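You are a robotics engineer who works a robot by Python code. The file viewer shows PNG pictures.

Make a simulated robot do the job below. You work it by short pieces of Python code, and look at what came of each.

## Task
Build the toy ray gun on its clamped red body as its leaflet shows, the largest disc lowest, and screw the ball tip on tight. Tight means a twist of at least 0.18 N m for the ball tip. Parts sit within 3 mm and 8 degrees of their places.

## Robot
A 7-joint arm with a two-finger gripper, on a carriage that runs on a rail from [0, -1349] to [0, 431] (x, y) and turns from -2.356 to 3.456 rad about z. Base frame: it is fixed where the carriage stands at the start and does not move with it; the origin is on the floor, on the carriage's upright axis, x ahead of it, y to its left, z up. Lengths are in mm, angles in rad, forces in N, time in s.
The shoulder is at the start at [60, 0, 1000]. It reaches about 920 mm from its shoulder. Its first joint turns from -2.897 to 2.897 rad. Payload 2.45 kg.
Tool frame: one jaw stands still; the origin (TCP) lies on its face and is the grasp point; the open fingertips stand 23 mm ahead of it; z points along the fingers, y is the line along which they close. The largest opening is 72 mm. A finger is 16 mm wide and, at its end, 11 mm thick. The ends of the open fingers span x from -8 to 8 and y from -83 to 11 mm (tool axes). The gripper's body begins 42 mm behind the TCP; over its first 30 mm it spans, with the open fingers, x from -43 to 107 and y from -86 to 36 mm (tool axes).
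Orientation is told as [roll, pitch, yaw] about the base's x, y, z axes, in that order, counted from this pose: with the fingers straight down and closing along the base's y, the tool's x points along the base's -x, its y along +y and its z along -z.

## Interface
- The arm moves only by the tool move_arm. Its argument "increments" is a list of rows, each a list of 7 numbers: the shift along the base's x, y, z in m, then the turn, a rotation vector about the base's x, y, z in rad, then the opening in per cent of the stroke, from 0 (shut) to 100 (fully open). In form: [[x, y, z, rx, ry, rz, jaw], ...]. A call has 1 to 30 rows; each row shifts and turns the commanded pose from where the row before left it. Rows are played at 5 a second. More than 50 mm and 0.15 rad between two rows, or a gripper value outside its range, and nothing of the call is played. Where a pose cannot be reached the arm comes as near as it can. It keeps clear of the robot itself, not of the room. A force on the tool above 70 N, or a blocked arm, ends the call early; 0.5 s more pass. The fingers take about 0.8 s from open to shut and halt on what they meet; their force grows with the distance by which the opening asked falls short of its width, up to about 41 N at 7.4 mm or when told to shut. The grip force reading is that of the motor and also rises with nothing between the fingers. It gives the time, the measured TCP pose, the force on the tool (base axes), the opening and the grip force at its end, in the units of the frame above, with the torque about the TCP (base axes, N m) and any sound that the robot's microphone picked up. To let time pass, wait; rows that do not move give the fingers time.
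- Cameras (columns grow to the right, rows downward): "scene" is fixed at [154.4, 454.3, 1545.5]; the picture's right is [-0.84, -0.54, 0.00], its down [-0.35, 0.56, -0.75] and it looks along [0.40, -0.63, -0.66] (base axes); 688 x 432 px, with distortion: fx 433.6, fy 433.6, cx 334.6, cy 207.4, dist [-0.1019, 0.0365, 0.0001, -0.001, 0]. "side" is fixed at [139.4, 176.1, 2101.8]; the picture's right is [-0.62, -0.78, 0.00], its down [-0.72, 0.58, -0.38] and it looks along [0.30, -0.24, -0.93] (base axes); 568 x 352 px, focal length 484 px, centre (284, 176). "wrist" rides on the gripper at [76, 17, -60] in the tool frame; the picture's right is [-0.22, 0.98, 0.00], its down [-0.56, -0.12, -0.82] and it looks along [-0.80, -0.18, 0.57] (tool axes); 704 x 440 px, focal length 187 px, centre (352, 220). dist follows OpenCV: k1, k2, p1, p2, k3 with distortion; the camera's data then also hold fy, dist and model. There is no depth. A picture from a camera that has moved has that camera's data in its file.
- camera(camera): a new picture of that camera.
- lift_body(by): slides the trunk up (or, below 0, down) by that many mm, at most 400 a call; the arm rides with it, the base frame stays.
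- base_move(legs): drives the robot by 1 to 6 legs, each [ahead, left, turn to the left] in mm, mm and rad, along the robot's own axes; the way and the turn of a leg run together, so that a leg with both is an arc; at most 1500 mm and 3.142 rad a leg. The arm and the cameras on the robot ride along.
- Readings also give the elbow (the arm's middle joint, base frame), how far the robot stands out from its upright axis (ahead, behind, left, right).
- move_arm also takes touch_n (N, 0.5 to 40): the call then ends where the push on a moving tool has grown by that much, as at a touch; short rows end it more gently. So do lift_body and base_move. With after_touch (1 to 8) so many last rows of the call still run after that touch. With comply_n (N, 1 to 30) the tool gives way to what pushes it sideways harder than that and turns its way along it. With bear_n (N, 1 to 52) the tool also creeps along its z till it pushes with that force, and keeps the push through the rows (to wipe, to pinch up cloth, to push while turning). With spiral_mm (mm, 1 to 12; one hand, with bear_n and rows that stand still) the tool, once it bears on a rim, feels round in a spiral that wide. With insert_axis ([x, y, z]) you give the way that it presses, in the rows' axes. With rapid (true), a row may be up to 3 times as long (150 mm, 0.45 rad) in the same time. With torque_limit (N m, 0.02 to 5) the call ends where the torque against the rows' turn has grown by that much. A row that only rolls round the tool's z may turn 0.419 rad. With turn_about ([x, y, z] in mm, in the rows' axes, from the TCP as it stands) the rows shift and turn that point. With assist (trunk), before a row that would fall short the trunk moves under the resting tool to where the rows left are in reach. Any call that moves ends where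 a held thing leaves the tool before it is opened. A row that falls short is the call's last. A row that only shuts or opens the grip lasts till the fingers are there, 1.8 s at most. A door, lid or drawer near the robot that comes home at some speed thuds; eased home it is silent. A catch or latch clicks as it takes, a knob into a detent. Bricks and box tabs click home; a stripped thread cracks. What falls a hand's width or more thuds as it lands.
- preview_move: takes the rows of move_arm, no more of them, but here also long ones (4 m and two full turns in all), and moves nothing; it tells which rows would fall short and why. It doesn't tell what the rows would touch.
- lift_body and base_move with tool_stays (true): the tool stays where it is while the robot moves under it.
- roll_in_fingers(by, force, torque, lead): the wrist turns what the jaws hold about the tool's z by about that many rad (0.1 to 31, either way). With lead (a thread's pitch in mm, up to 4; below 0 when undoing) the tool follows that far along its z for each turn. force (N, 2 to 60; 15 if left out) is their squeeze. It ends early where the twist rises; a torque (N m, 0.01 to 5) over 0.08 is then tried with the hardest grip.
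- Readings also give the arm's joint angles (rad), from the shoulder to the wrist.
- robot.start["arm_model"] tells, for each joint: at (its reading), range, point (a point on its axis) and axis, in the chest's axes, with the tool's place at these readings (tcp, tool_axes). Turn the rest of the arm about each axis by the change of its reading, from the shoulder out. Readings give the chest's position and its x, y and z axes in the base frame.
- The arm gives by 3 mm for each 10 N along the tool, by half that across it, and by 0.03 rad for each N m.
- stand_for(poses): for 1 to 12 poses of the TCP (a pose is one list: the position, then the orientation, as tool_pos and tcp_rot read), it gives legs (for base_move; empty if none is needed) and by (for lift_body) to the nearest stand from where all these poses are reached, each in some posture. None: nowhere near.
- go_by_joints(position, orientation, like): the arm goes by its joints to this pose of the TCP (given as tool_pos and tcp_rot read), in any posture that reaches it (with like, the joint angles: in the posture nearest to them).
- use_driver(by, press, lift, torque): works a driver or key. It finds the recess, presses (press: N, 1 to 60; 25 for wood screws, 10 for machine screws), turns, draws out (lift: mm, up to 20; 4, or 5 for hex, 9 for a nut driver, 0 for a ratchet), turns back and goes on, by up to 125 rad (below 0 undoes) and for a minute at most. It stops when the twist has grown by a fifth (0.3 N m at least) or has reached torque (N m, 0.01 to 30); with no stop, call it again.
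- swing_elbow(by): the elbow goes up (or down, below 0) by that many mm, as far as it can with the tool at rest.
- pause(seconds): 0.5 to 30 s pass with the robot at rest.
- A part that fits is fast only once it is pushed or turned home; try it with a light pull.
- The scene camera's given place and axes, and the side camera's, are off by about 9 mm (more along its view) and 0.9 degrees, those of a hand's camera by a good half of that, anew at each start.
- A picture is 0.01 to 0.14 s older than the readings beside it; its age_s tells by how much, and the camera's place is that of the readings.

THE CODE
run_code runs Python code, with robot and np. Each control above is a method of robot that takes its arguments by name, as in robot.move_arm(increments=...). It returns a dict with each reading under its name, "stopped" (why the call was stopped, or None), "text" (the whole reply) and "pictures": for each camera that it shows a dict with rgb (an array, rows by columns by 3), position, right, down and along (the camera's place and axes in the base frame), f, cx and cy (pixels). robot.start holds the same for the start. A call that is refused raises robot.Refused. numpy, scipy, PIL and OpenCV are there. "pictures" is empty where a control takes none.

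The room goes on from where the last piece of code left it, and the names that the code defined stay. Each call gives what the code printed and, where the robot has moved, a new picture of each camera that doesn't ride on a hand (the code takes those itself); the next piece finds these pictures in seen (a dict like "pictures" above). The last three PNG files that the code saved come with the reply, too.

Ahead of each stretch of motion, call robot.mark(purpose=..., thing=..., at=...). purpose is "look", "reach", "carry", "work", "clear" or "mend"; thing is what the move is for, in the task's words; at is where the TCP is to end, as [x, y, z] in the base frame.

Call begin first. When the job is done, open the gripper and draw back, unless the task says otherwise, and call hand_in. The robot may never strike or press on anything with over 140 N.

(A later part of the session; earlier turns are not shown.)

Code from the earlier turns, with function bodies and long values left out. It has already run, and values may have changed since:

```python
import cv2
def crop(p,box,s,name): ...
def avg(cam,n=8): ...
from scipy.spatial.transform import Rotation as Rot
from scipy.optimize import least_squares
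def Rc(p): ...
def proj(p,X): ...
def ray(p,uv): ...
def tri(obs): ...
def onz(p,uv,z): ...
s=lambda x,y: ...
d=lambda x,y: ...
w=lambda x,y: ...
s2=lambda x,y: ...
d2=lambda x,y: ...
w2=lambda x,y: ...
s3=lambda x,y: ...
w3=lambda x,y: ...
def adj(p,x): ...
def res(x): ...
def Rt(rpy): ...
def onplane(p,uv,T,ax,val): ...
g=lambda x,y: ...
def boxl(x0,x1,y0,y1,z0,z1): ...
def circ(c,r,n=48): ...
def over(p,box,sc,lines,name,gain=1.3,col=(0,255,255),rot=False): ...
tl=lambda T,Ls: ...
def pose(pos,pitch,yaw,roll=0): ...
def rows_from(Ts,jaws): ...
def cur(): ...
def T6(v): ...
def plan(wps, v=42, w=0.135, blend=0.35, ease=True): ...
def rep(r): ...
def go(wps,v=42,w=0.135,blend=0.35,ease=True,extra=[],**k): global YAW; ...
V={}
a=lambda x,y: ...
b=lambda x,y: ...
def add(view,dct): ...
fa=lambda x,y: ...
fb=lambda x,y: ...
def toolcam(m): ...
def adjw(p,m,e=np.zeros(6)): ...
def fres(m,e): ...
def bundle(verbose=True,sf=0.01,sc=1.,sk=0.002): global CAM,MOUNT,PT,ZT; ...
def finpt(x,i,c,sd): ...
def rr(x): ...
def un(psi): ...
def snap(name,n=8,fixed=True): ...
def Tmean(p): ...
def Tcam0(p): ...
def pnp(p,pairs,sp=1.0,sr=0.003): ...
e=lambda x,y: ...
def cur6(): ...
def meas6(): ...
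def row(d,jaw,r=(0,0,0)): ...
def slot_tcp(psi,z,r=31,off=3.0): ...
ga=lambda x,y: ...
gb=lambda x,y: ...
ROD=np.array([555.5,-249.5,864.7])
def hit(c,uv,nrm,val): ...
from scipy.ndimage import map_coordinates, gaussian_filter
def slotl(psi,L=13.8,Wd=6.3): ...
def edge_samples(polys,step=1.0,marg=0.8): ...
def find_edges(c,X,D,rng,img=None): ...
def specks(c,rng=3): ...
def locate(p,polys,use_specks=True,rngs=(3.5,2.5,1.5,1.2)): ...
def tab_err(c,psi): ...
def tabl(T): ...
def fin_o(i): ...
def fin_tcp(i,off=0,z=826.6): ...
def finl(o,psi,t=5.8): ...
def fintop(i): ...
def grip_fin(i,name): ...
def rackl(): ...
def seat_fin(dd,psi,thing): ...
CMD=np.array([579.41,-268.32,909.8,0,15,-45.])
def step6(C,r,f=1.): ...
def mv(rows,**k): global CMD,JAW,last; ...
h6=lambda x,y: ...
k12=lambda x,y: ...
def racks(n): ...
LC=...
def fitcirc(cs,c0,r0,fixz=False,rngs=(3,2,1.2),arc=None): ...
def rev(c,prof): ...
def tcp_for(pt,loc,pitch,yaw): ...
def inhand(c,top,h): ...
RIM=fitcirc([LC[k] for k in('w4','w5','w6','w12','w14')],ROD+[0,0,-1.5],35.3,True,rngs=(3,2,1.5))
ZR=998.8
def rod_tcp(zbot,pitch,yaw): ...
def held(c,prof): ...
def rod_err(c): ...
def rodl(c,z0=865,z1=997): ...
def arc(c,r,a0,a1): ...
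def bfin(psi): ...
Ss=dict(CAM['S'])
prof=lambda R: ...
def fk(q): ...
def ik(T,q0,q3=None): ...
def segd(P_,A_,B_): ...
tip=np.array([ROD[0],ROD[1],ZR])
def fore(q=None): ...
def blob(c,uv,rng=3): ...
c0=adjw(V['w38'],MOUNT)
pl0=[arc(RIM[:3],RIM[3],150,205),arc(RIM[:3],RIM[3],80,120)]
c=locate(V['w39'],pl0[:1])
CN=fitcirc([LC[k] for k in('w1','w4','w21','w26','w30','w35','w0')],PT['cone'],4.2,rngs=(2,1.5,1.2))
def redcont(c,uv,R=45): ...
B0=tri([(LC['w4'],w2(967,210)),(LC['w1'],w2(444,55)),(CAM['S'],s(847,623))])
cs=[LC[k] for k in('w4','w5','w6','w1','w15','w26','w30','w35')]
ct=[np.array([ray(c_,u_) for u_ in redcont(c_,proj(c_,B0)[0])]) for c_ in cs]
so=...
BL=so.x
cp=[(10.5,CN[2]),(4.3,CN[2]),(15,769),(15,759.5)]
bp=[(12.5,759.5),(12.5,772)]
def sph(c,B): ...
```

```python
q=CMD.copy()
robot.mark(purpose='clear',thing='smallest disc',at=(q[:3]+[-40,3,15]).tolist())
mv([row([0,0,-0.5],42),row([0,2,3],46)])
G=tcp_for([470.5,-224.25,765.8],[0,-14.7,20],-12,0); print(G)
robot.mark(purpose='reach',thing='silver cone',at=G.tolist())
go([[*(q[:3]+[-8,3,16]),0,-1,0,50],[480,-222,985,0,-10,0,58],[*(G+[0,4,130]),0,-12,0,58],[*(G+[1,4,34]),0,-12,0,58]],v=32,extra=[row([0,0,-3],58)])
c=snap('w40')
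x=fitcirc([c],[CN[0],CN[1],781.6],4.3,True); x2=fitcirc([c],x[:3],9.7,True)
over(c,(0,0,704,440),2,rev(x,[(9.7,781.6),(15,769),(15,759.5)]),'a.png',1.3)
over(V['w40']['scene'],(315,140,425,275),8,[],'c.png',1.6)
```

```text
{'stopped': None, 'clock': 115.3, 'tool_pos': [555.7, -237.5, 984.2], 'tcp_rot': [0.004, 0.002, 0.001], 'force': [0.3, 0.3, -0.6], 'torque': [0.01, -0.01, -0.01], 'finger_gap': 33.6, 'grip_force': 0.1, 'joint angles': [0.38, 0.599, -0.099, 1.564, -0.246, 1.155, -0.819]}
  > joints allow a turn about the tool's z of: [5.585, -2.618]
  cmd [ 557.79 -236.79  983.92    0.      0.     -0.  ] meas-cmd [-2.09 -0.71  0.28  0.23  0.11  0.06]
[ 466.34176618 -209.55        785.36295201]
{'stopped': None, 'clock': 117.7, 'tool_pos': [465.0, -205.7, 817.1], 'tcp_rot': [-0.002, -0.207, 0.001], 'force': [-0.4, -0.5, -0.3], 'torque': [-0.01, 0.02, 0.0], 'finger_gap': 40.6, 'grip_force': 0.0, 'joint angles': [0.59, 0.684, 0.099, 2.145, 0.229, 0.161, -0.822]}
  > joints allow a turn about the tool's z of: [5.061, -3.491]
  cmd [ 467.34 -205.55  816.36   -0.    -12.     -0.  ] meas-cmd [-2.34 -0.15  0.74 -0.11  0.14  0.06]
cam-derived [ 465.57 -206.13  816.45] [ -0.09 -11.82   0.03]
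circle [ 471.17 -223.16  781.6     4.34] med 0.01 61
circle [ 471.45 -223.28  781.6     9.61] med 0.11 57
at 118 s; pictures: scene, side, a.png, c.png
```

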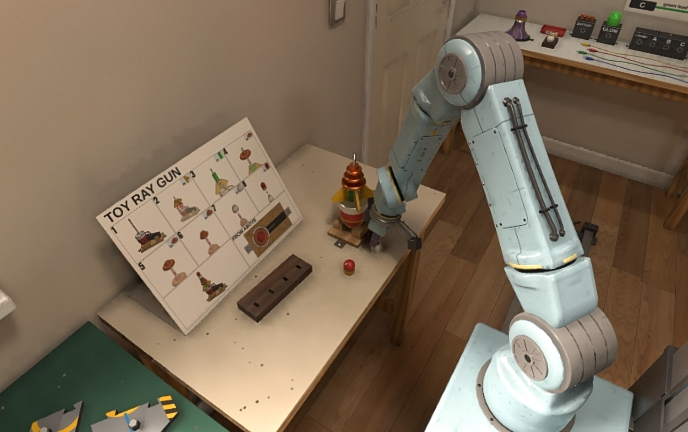

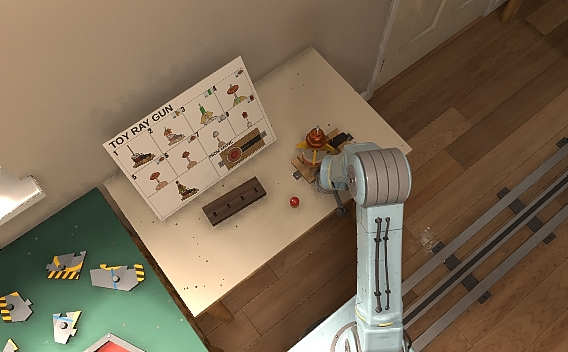

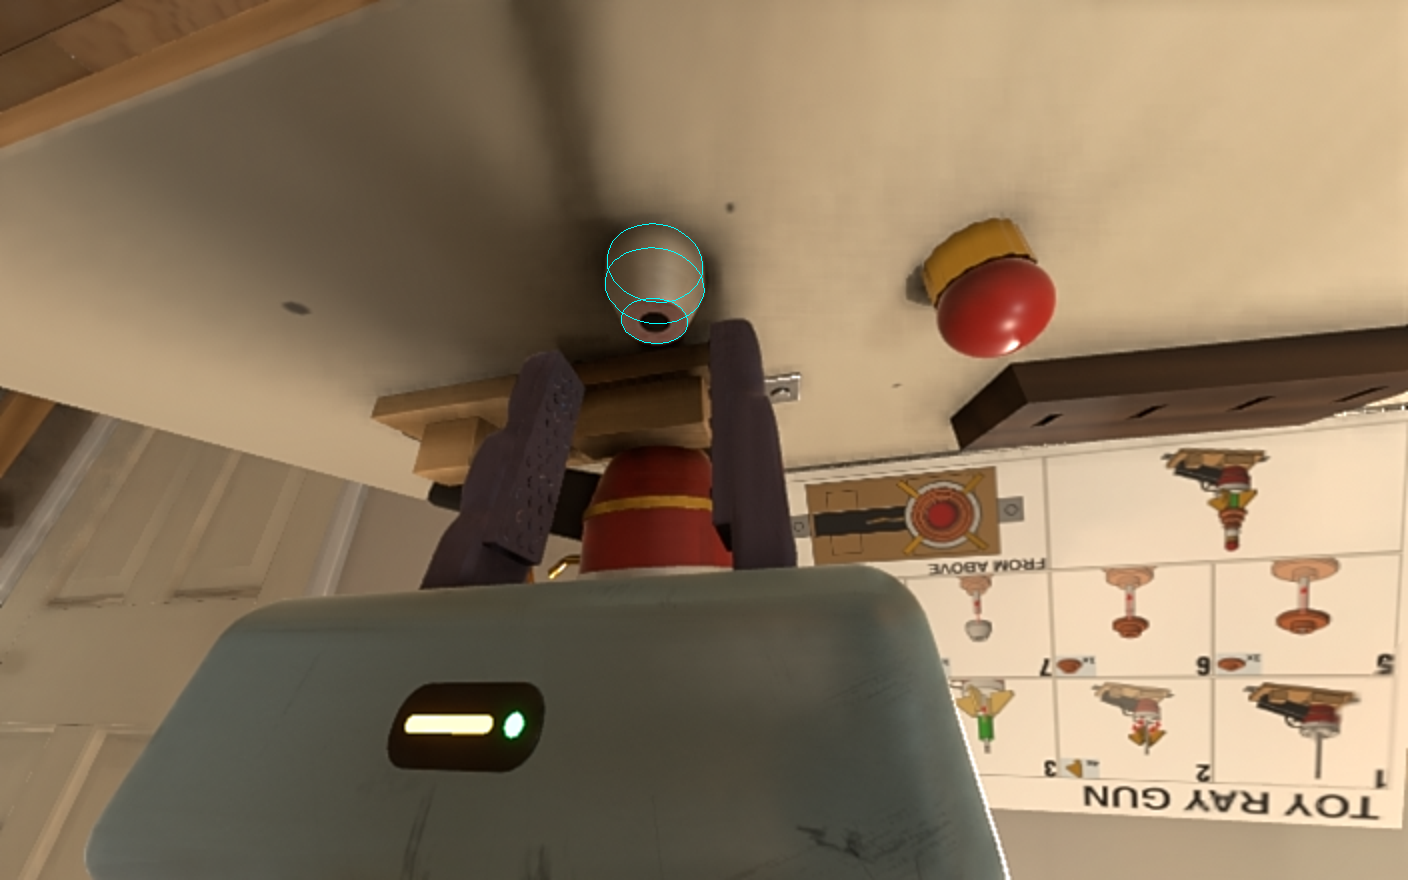

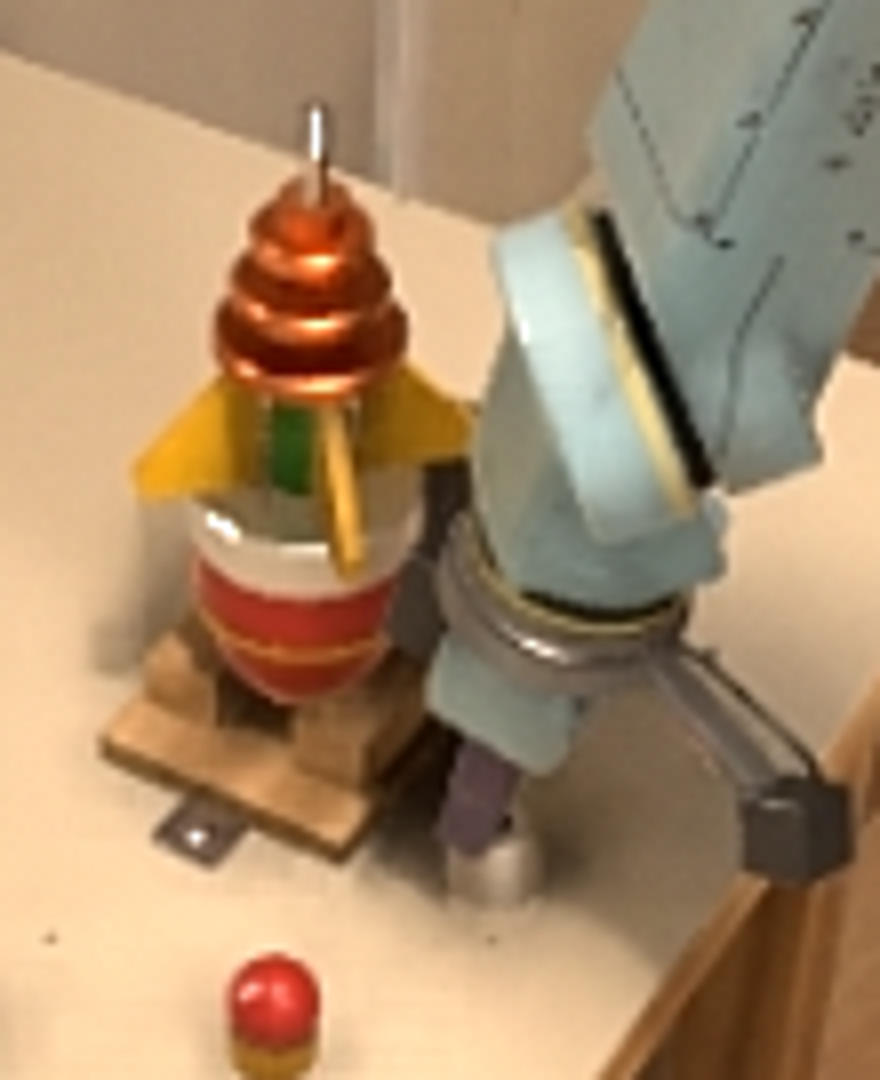

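```python
ctop=[circ([470.47,-224.2,781.6],9.68,30)]
c=locate(V['w40'],racks(3)+ctop); LC['w40']=c; x=fitcirc([c],x[:3],9.7,True)
G=tcp_for([x[0],x[1],766.2],[0,-14.8,20],-12,0); Gc=CMD[:3]+G-c['Tt'][0]; print(G,Gc)
go([[*(Gc+[0,3,3]),0,-12,0,58],[*Gc,0,-12,0,51]],v=13,extra=[row([0,0,0],45),row([0,0,0],0)])
snap('w41'); c=locate(V['w41'],racks(2)); x=fitcirc([c],x[:3],9.7,True); x2=fitcirc([c],x[:3],4.3,True); x3=fitcirc([c],[x[0],x[1],759.6],15,True,rngs=(2,1.5,1),arc=(115,245)); HD=inhand(c,x[:3],22.1); print(HD)
over(c,(270,100,420,240),6,rev(x,[(9.7,781.6),(15,769),(15,759.5)]),'c.png',1.6)
```

```text
locate [-0.2929 -1.1194 -0.6296 -0.001   0.0006  0.0009] n (np.int64(120), 138) ['k2', 'k9'] rms 0.31 tool [ 465.28 -207.25  815.82] [ -0.15 -11.79   0.1 ] tool-cmd [-2.06 -1.7  -0.55]
circle [ 470.48 -224.18  781.6     9.52] med 0.12 57
[ 466.32011231 -209.38485689  785.76295201] [ 468.38244827 -207.68653118  786.30802659]
{'stopped': None, 'clock': 119.4, 'tool_pos': [467.9, -208.3, 787.6], 'tcp_rot': [-0.002, -0.207, 0.001], 'force': [0.3, 0.3, 0.0], 'torque': [-0.02, 0.01, 0.0], 'finger_gap': 28.1, 'grip_force': 40.6, 'joint angles': [0.604, 0.759, 0.119, 2.133, 0.241, 0.089, -0.81]}
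  > mean force: [-0.4, -0.04, -0.36]
  > joints allow a turn about the tool's z of: [5.061, -3.665]
  cmd [ 468.38 -207.69  786.31   -0.    -12.     -0.  ] meas-cmd [-0.48 -0.61  1.29 -0.11  0.14  0.06]
cam-derived [ 467.96 -207.87  786.48] [ -0.09 -11.87   0.04]
locate [ 0.1082  0.1757 -0.6329 -0.0002  0.0001 -0.    ] n (np.int64(60), 72) ['k2'] rms 0.28 tool [ 468.07 -207.69  785.85] [ -0.11 -11.86   0.04] tool-cmd [-0.31 -0.01 -0.46]
circle [ 470.37 -221.82  781.6     9.53] med 0.07 55
circle [ 470.16 -221.75  781.6     4.21] med 0.1 61
circle [ 470.69 -221.88  759.6    15.05] med 0.1 51
{'top': array([ -1.36456442, -14.11364905,   4.65133866]), 'up': array([-0.2055985 , -0.00180978, -0.97863475]), 'bot': array([  3.17916233, -14.07365285,  26.27916675]), 'h': 22.1}
at 119 s; pictures: scene, side, c.png
```

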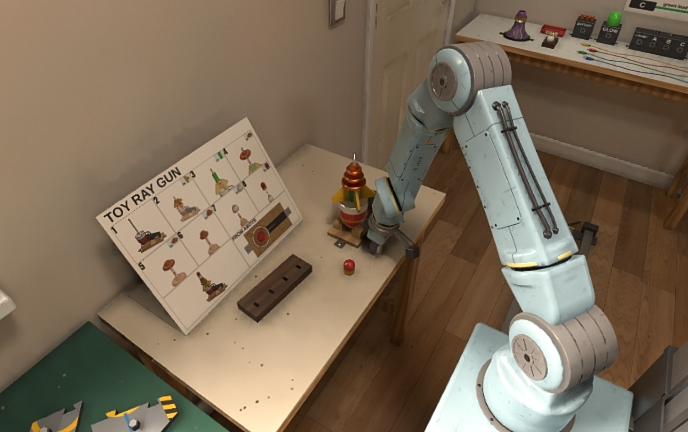

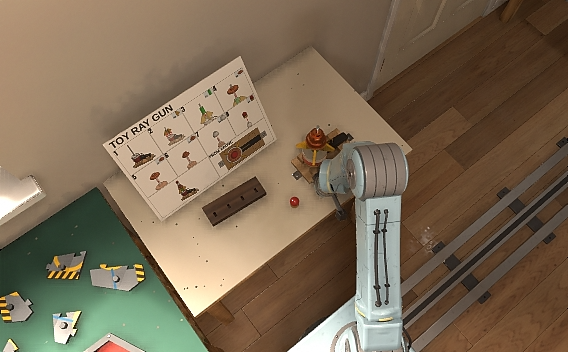

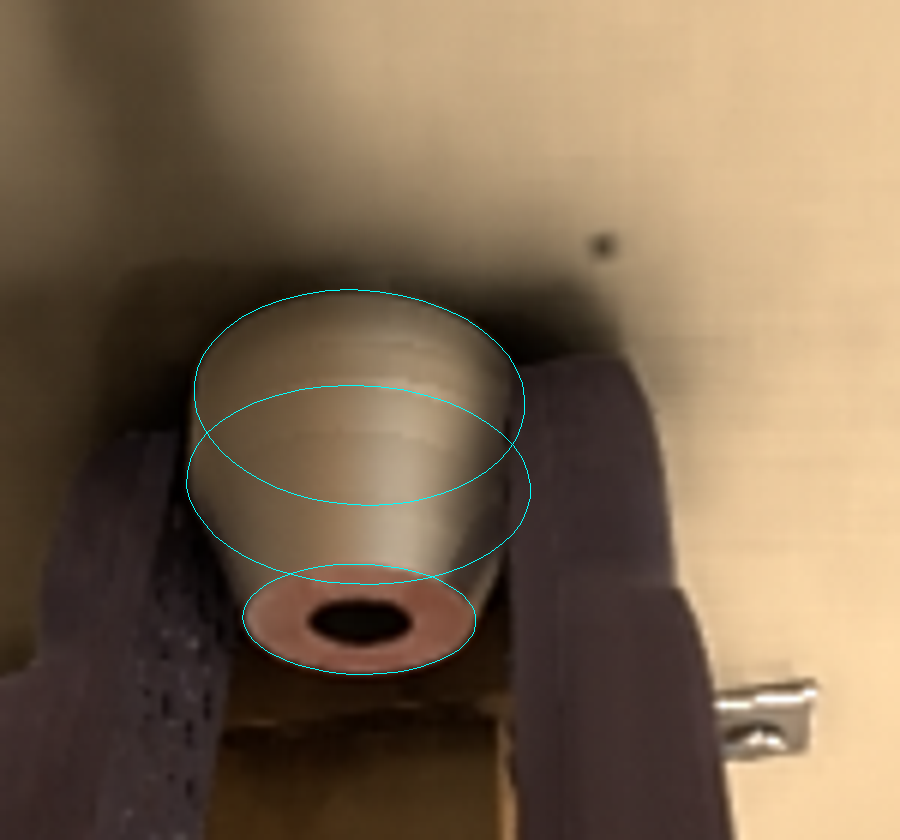

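```python
A=rod_tcp(ZR+4.5,-12,0)+[1.8,0.5,-0.3]
robot.mark(purpose='carry',thing='silver cone',at=rod_tcp(966.3,-12,0).tolist())
q=CMD.copy()
go([[q[0]-1,q[1],900,0,-12,0,0],[490,-217,1025,0,-12,0,0],[*(A+[-28,6,20]),0,-12,0,0],[*(A+[0,0,17]),0,-12,0,0],[*(A+[0,0,4]),-0.1,-12,0,0]],v=34,extra=[row([0,0,-3],0),row([0,0,-1],0)])
c0=snap('w42')
c=locate(V['w42'],pl0+rodl(c0,970,990),rngs=(2.5,1.5,1.2)); dd=rod_err(c)
hb=fitcirc([c],[ROD[0],ROD[1],966.3],10.5,True,rngs=(2.5,1.5,1))
over(c,(250,20,450,220),6,held(c,[(15,0),(9.55,22.1)])+rodl(c,966)+[circ(tip,3)]+pl0+rev(ROD,[(10.5,966.3)]),'a.png',1.3)
Ss['rgb']=V['w42']['scene']['rgb']
over(Ss,(325,125,385,185),12,held(c,[(15,0)])+rodl(Ss),'b.png',1.5)
```

```text
{'stopped': None, 'clock': 122.3, 'tool_pos': [553.3, -235.2, 1029.5], 'tcp_rot': [-0.002, -0.207, 0.001], 'force': [0.4, -0.3, 0.0], 'torque': [0.03, 0.05, -0.02], 'finger_gap': 28.1, 'grip_force': 40.7, 'joint angles': [0.456, 0.468, -0.026, 1.655, -0.12, 0.981, -0.826]}
  > joints allow a turn about the tool's z of: [5.585, -2.793]
  cmd [ 554.95 -234.93 1029.37   -0.1   -12.     -0.  ] meas-cmd [-1.65 -0.27  0.13 -0.01  0.14  0.06]
cam-derived [ 553.61 -234.59 1028.79] [ -0.08 -11.85   0.09]
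locate [-1.2326  0.1117  0.6581  0.0031 -0.0015 -0.001 ] n (np.int64(43), 69) ['k3', 'k12'] rms 0.47 tool [ 552.38 -234.48 1029.45] [  0.1  -11.94  -0.01] tool-cmd [-2.57  0.45  0.09]
to rod tip [ 0.79 -0.99 -4.26] axis [-0.0012 -0.0035  1.    ]
circle [ 555.14 -249.61  966.3    10.56] med 0.15 52
at 122 s; pictures: scene, side, a.png, b.png
```

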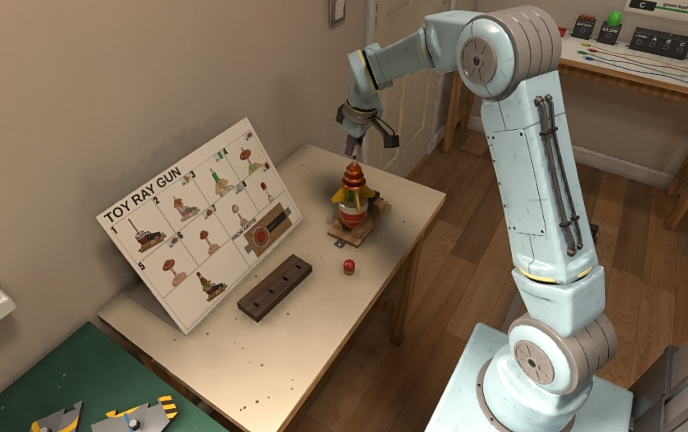

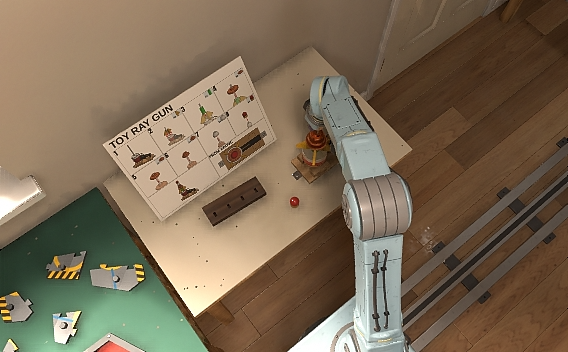

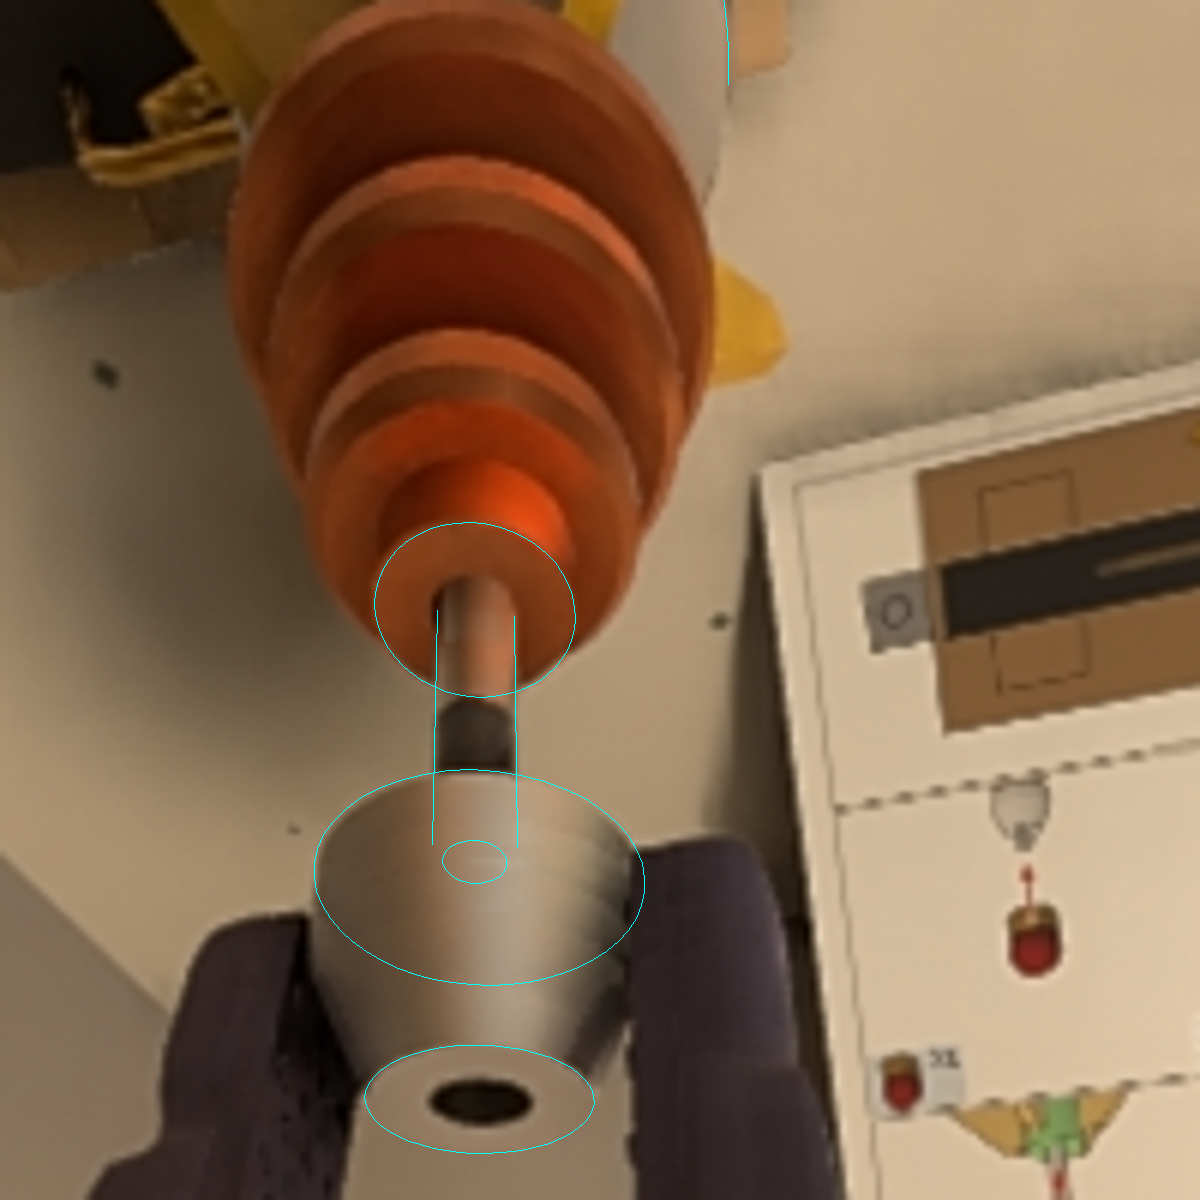

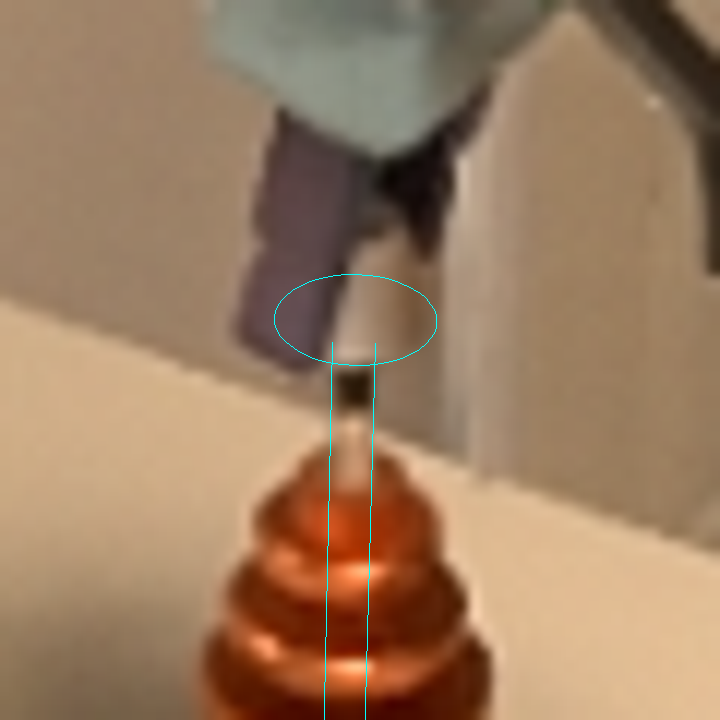

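```python
robot.mark(purpose='work',thing='silver cone',at=rod_tcp(966.3,-12,0).tolist())
mv([row([0.5,-0.85,-1.2],0),row([0,0,-2.0],0),row([0,0,-3],0),row([0,0,-3],0)]+[row([0,0,-4.7],0)]*5+[row([0,0,-3],0)]*3,touch_n=6)
c0=snap('w43'); c=locate(V['w43'],[circ(tip,3,12)]+rodl(c0,989,996)); rod_err(c)
over(c,(200,0,500,260),4,held(c,[(15,0),(9.55,22.1)])+[circ(tip,3)],'a.png',1.3)
over(V['w43']['scene'],(295,110,415,255),7,[],'c.png',1.6)
```

```text
{'stopped': "stopped in row 5: the force on the tool changed by as much as was asked; the commanded pose now lies on the row's line, as far along as the tool got", 'clock': 123.8, 'tool_pos': [552.4, -235.3, 1024.5], 'tcp_rot': [-0.002, -0.207, 0.001], 'force': [-0.5, 0.0, -0.7], 'torque': [0.04, 0.0, 0.0], 'finger_gap': 28.1, 'grip_force': 40.9, 'joint angles': [0.457, 0.473, -0.026, 1.663, -0.113, 0.965, -0.824]}
  > joints allow a turn about the tool's z of: [5.585, -2.793]
  > stopped in row 5: the force on the tool changed by as much as was asked; the commanded pose now lies on the row's line, as far along as the tool got
  cmd [ 555.45 -235.78 1023.77   -0.1   -12.     -0.  ] meas-cmd [-3.05  0.48  0.73 -0.01  0.14  0.06]
cam-derived [ 553.16 -235.39 1024.22] [ -0.11 -11.79   0.07]
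locate [ 0.1524  0.4045 -0.1862 -0.0006  0.0001 -0.0002] n (np.int64(7), 24) ['k3', 'k12'] rms 0.23 tool [ 553.32 -234.99 1024.03] [ -0.14 -11.79   0.07] tool-cmd [-2.13  0.79  0.26]
to rod tip [-0.08 -0.38  1.11] axis [0.0013 0.0007 1.    ]
at 124 s; pictures: scene, side, a.png, c.png
```

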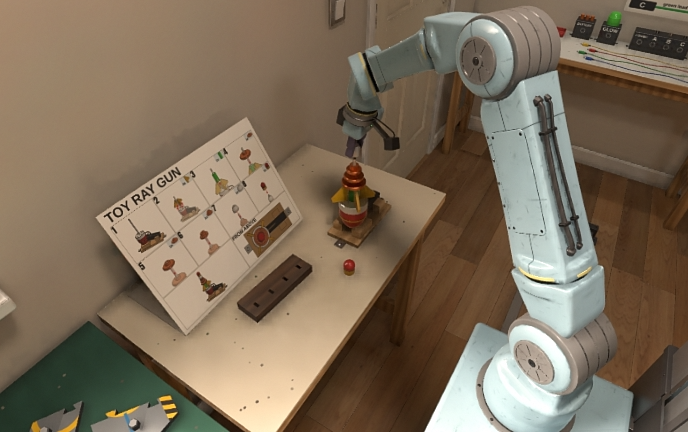

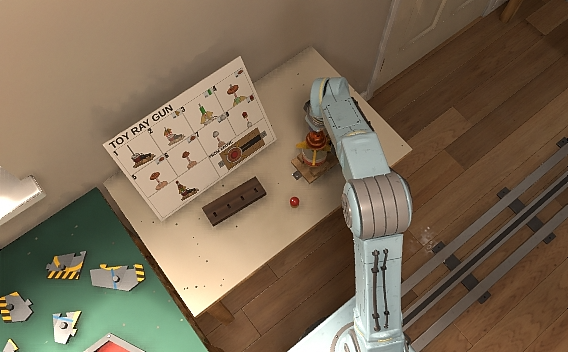

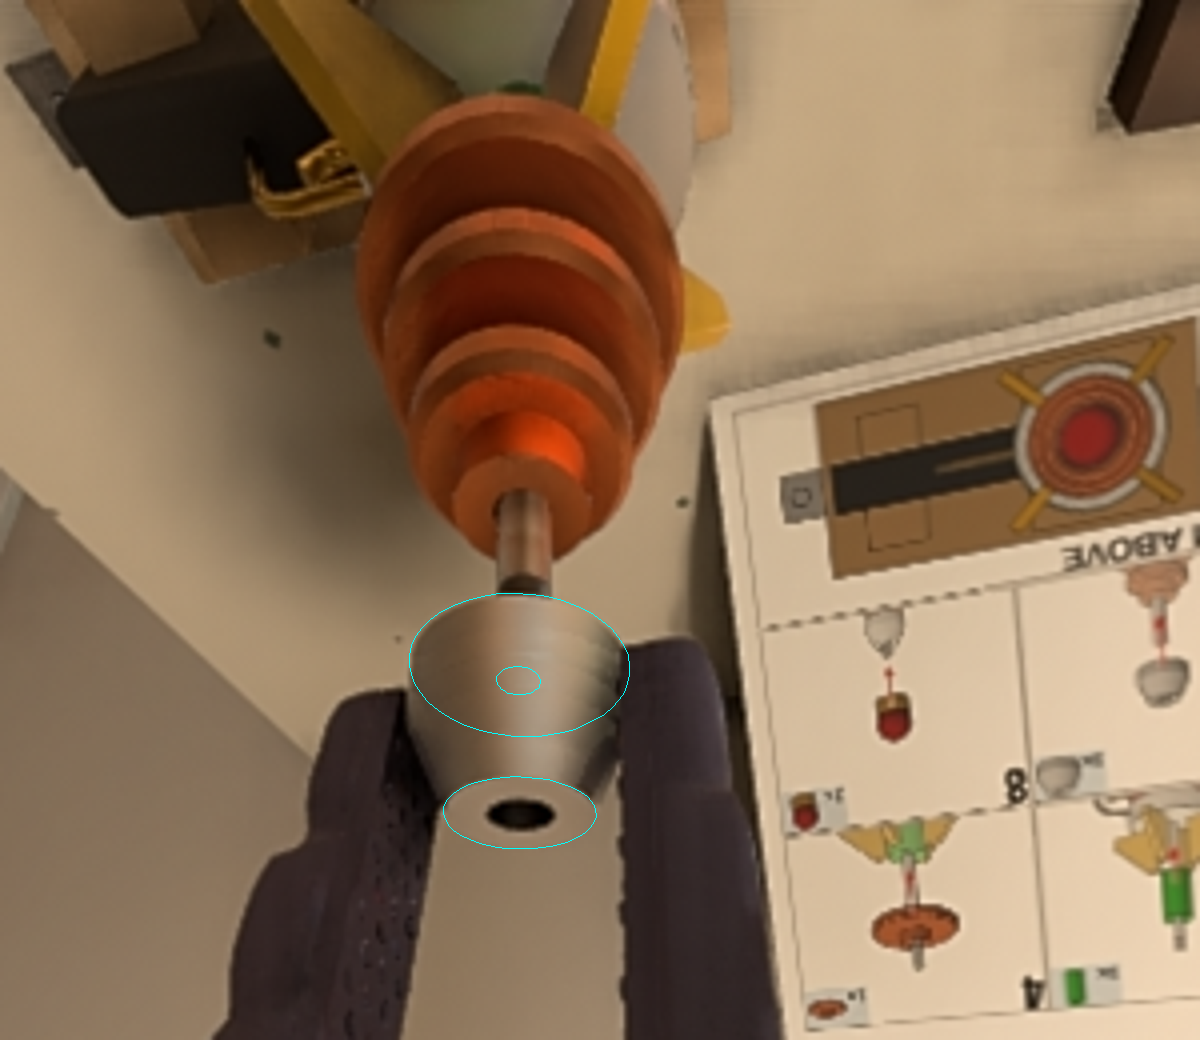

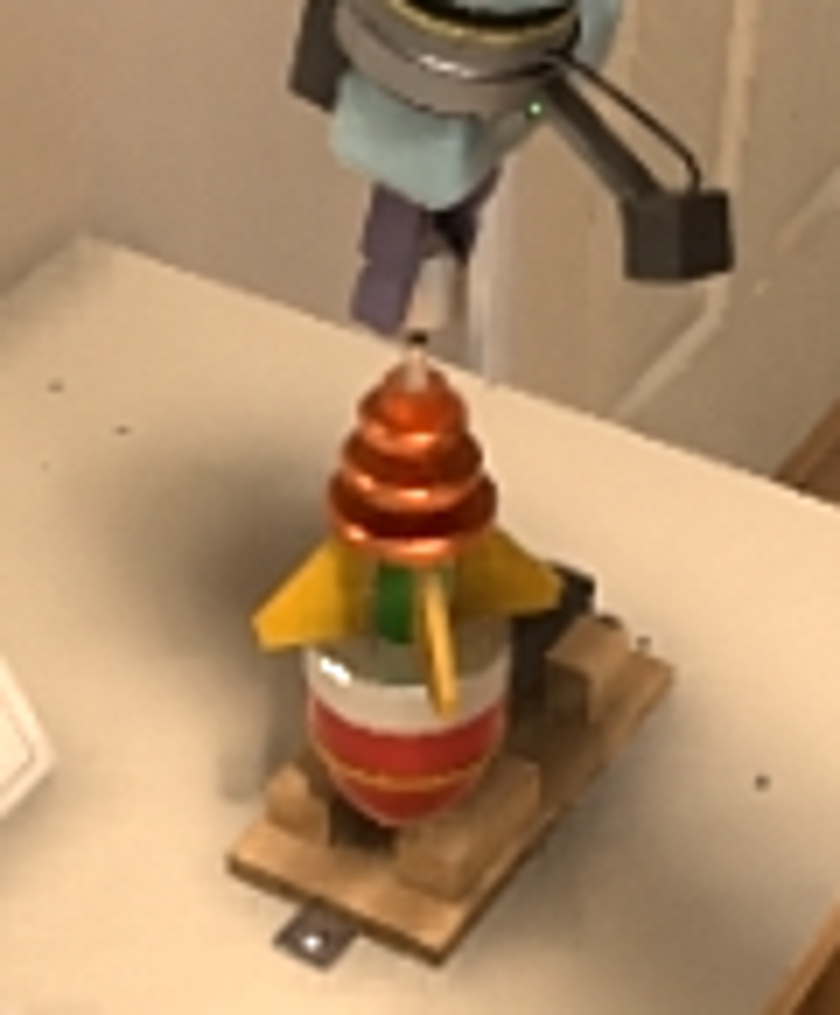

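```python
for k in('w42','w43'):
    c0=adjw(V[k],MOUNT)
    c=locate(V[k],pl0[1:]+rodl(c0,969,983)+rodl(c0,969.5,983)+[arc([555.3,-249.65,966.3],10.55,30,330)[::3]],rngs=(3,2,1.5,1.2)); dd=rod_err(c)
    T=c['Tt']; bt=T[0]+T[1]@HD['bot']; tp=T[0]+T[1]@HD['top']; print(bt,tp)
    fitcirc([c],bt,15,True,rngs=(2,1.5,1),arc=(115,245)); fitcirc([c],tp,9.55,True,rngs=(2,1.5,1)); fitcirc([c],tp,4.3,True,rngs=(2,1.5,1))
over(c,(280,90,390,225),9,held(c,[(15,0),(9.55,22.1),(4.3,0)])+rodl(c,966)+[circ(tip,3)]+rev(ROD,[(10.5,966.3)]),'a.png',1.3)
Ss['rgb']=avg('scene',8)['rgb']
over(Ss,(335,135,375,175),22,held(c,[(15,0)])+rodl(Ss),'b.png',1.5)
```

```text
locate [-1.0099  0.0359  0.603   0.0033 -0.001  -0.0009] n (np.int64(79), 96) ['k3', 'k12'] rms 0.35 tool [ 552.6  -234.56 1029.4 ] [  0.11 -11.91  -0.  ] tool-cmd [-2.84  1.22  5.63]
to rod tip [ 0.58 -0.92 -4.2 ] axis [-0.0007 -0.0037  1.    ]
[ 554.91942072 -248.57820971 1003.00132383] [ 554.9030429  -248.6605903  1025.10116421]
circle [ 555.07 -248.54 1003.     14.77] med 0.1 47
circle [ 554.7  -248.54 1025.1     9.4 ] med 0.08 35
circle [ 554.74 -248.56 1025.1     4.19] med 0.09 61
locate [-0.6737 -0.1622 -0.7506  0.0002 -0.0025  0.0002] n (np.int64(83), 96) ['k3', 'k12'] rms 0.27 tool [ 552.49 -235.55 1023.46] [ -0.09 -11.94   0.08] tool-cmd [-2.96  0.22 -0.3 ]
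to rod tip [0.67 0.17 1.68] axis [-0.0013 -0.0002  1.    ]
[ 554.82928407 -249.66749742  997.11898281] [ 554.80117363 -249.67202866 1019.21896447]
circle [ 555.05 -249.61  997.12   14.82] med 0.09 45
circle [ 554.65 -249.59 1019.22    9.39] med 0.07 34
circle [ 554.68 -249.57 1019.22    4.16] med 0.08 61
at 124 s; pictures: a.png, b.png
```

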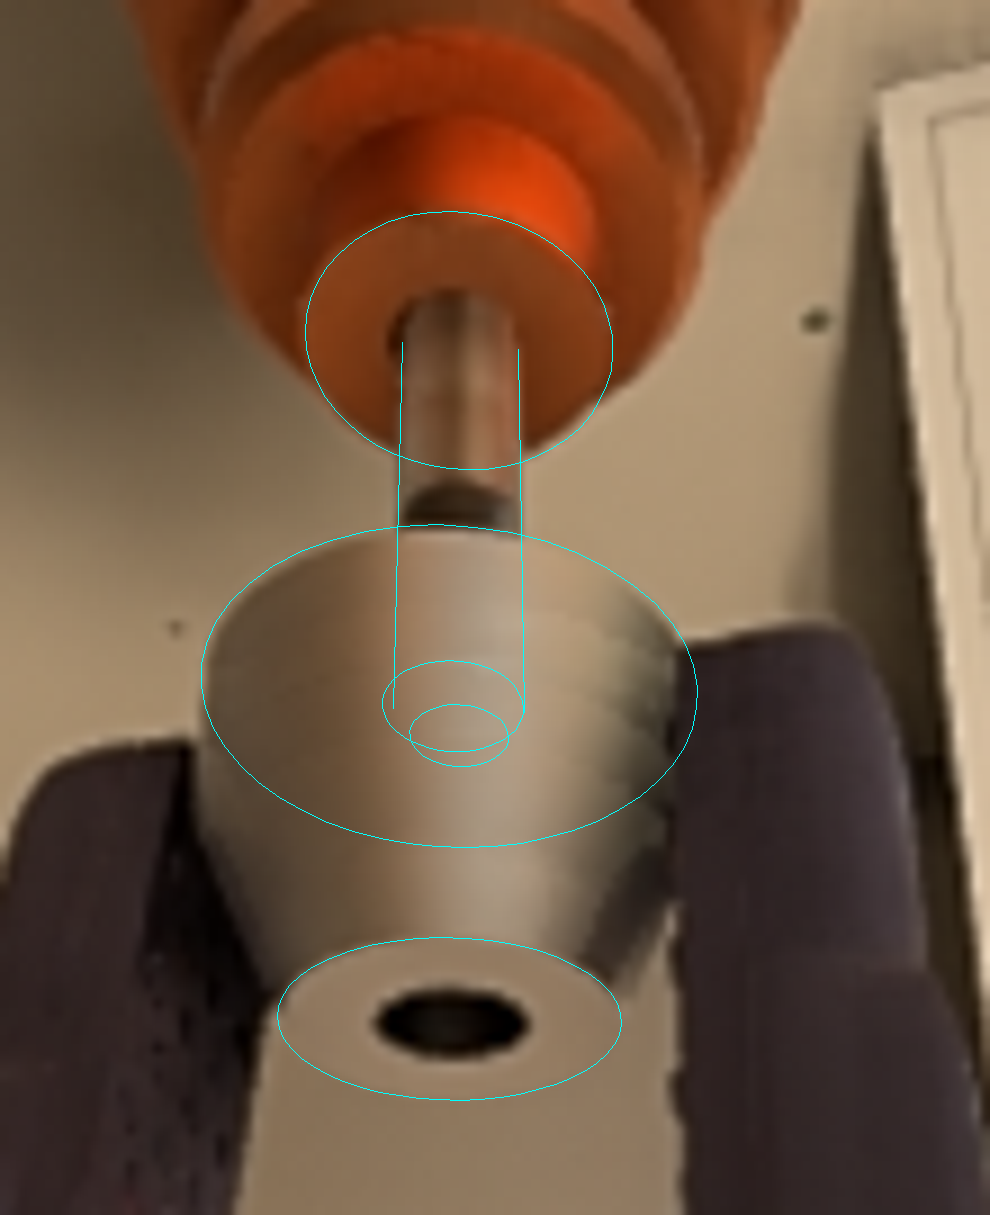

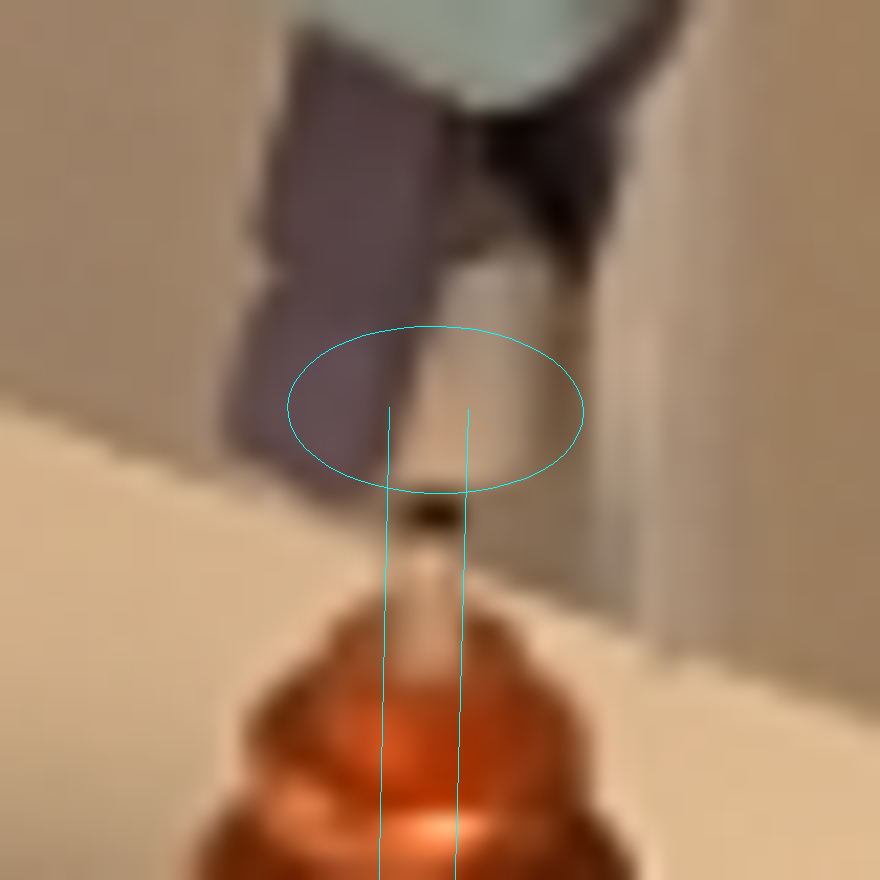

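```python
mv([row([1.1,0.15,0.3],0),row([0,0,-1.5],0),row([0,0,-3],0)]+[row([-0.05,0,-4.6],0)]*5+[row([0,0,-3],0)]*3,touch_n=6)
c=snap('w44'); rod_err(c)
over(c,(200,0,500,260),4,held(c,[(15,0),(9.55,22.1)])+[circ(tip,3)],'a.png',1.3)
over(V['w44']['scene'],(295,110,415,255),7,[],'c.png',1.6)
```

```text
{'stopped': "stopped in row 4: the force on the tool changed by as much as was asked; the commanded pose now lies on the row's line, as far along as the tool got", 'clock': 125.1, 'tool_pos': [553.5, -234.4, 1025.2], 'tcp_rot': [-0.003, -0.205, 0.002], 'force': [-1.8, 0.9, 1.2], 'torque': [0.03, 0.06, -0.06], 'finger_gap': 28.1, 'grip_force': 40.3, 'joint angles': [0.456, 0.475, -0.026, 1.658, -0.117, 0.97, -0.822]}
  > joints allow a turn about the tool's z of: [5.585, -2.793]
  > stopped in row 4: the force on the tool changed by as much as was asked; the commanded pose now lies on the row's line, as far along as the tool got
  cmd [ 555.45 -235.78 1023.77   -0.1   -12.     -0.  ] meas-cmd [-1.95  1.38  1.43 -0.07  0.25  0.11]
cam-derived [ 554.02 -234.32 1024.82] [ -0.12 -11.74   0.1 ]
to rod tip [-0.77 -1.05  0.33] axis [0.0022 0.0003 1.    ]
at 125 s; pictures: scene, side, a.png, c.png
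```

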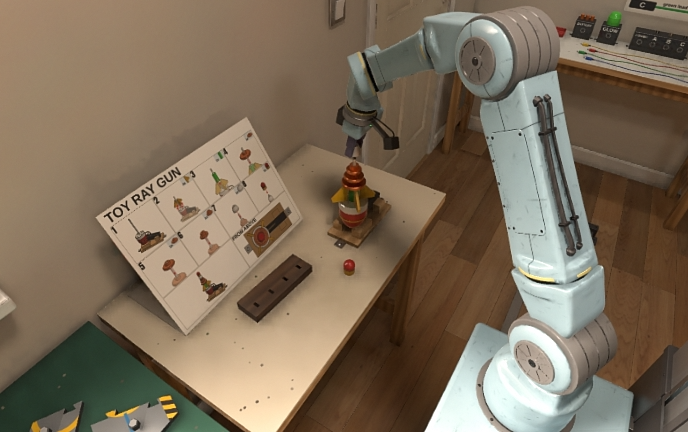

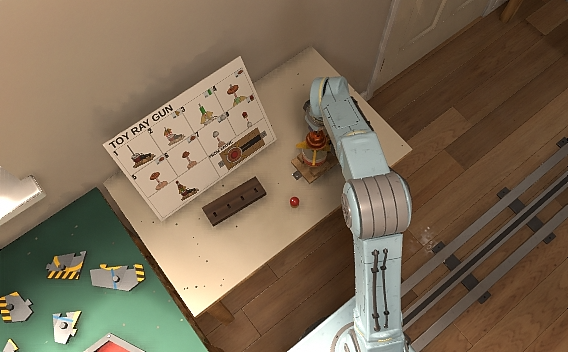

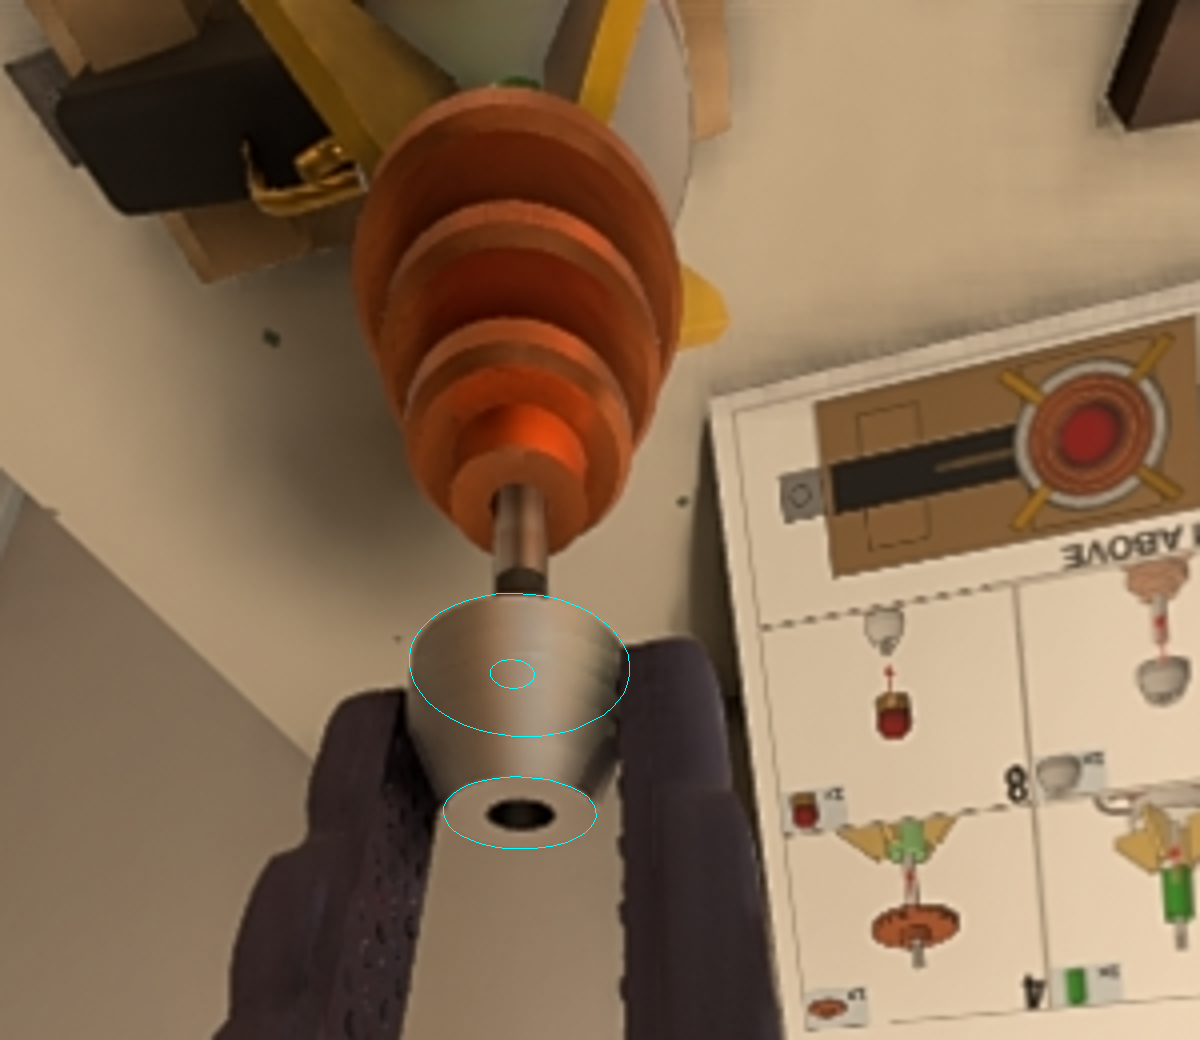

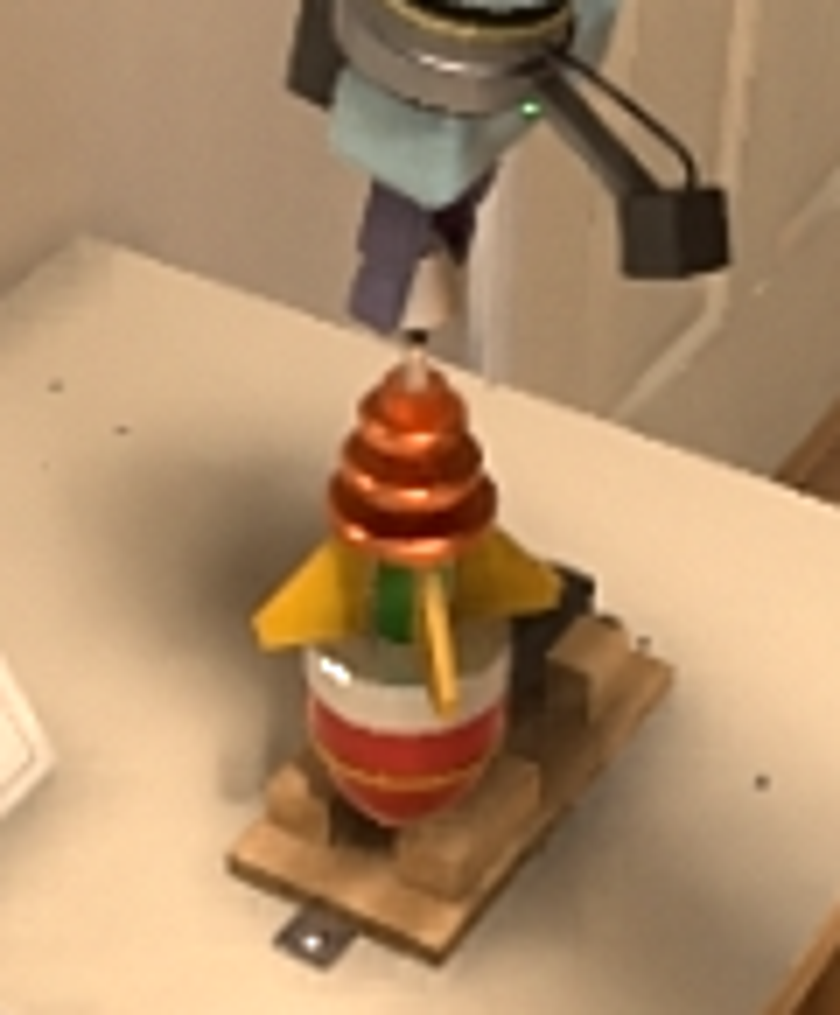

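```python
CMD[:3]=[556.55,-235.63,1024.1]
robot.mark(purpose='mend',thing='silver cone',at=rod_tcp(966.3,-12,0).tolist())
mv([row([-2.3,-0.1,0.3],0),row([0,0,-1.5],0),row([0,0,-3],0)]+[row([0,0,-4.6],0)]*5+[row([0,0,-3],0)]*3,touch_n=7)
c=snap('w45'); rod_err(c)
over(c,(200,0,500,260),4,held(c,[(15,0),(9.55,22.1)])+[circ(tip,3)],'a.png',1.3)
over(V['w45']['scene'],(295,110,415,255),7,[],'c.png',1.6)
```

```text
{'stopped': "stopped in row 11: the force on the tool changed by as much as was asked; the commanded pose now lies on the row's line, as far along as the tool got", 'clock': 128.0, 'tool_pos': [553.8, -235.7, 993.8], 'tcp_rot': [-0.004, -0.21, 0.002], 'force': [0.4, -0.6, 0.1], 'torque': [0.03, 0.01, 0.01], 'finger_gap': 28.1, 'grip_force': 40.5, 'joint angles': [0.463, 0.506, -0.017, 1.712, -0.075, 0.862, -0.808]}
  > joints allow a turn about the tool's z of: [5.585, -2.793]
  > stopped in row 11: the force on the tool changed by as much as was asked; the commanded pose now lies on the row's line, as far along as the tool got
  cmd [ 554.25 -235.73  993.     -0.1   -12.     -0.  ] meas-cmd [-0.45  0.03  0.8  -0.13 -0.03  0.11]
cam-derived [ 553.27 -235.54  993.57] [ -0.29 -12.02   0.12]
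to rod tip [-0.15  0.24 31.53] axis [-0.0027  0.0031  1.    ]
at 128 s; pictures: scene, side, a.png, c.png
```

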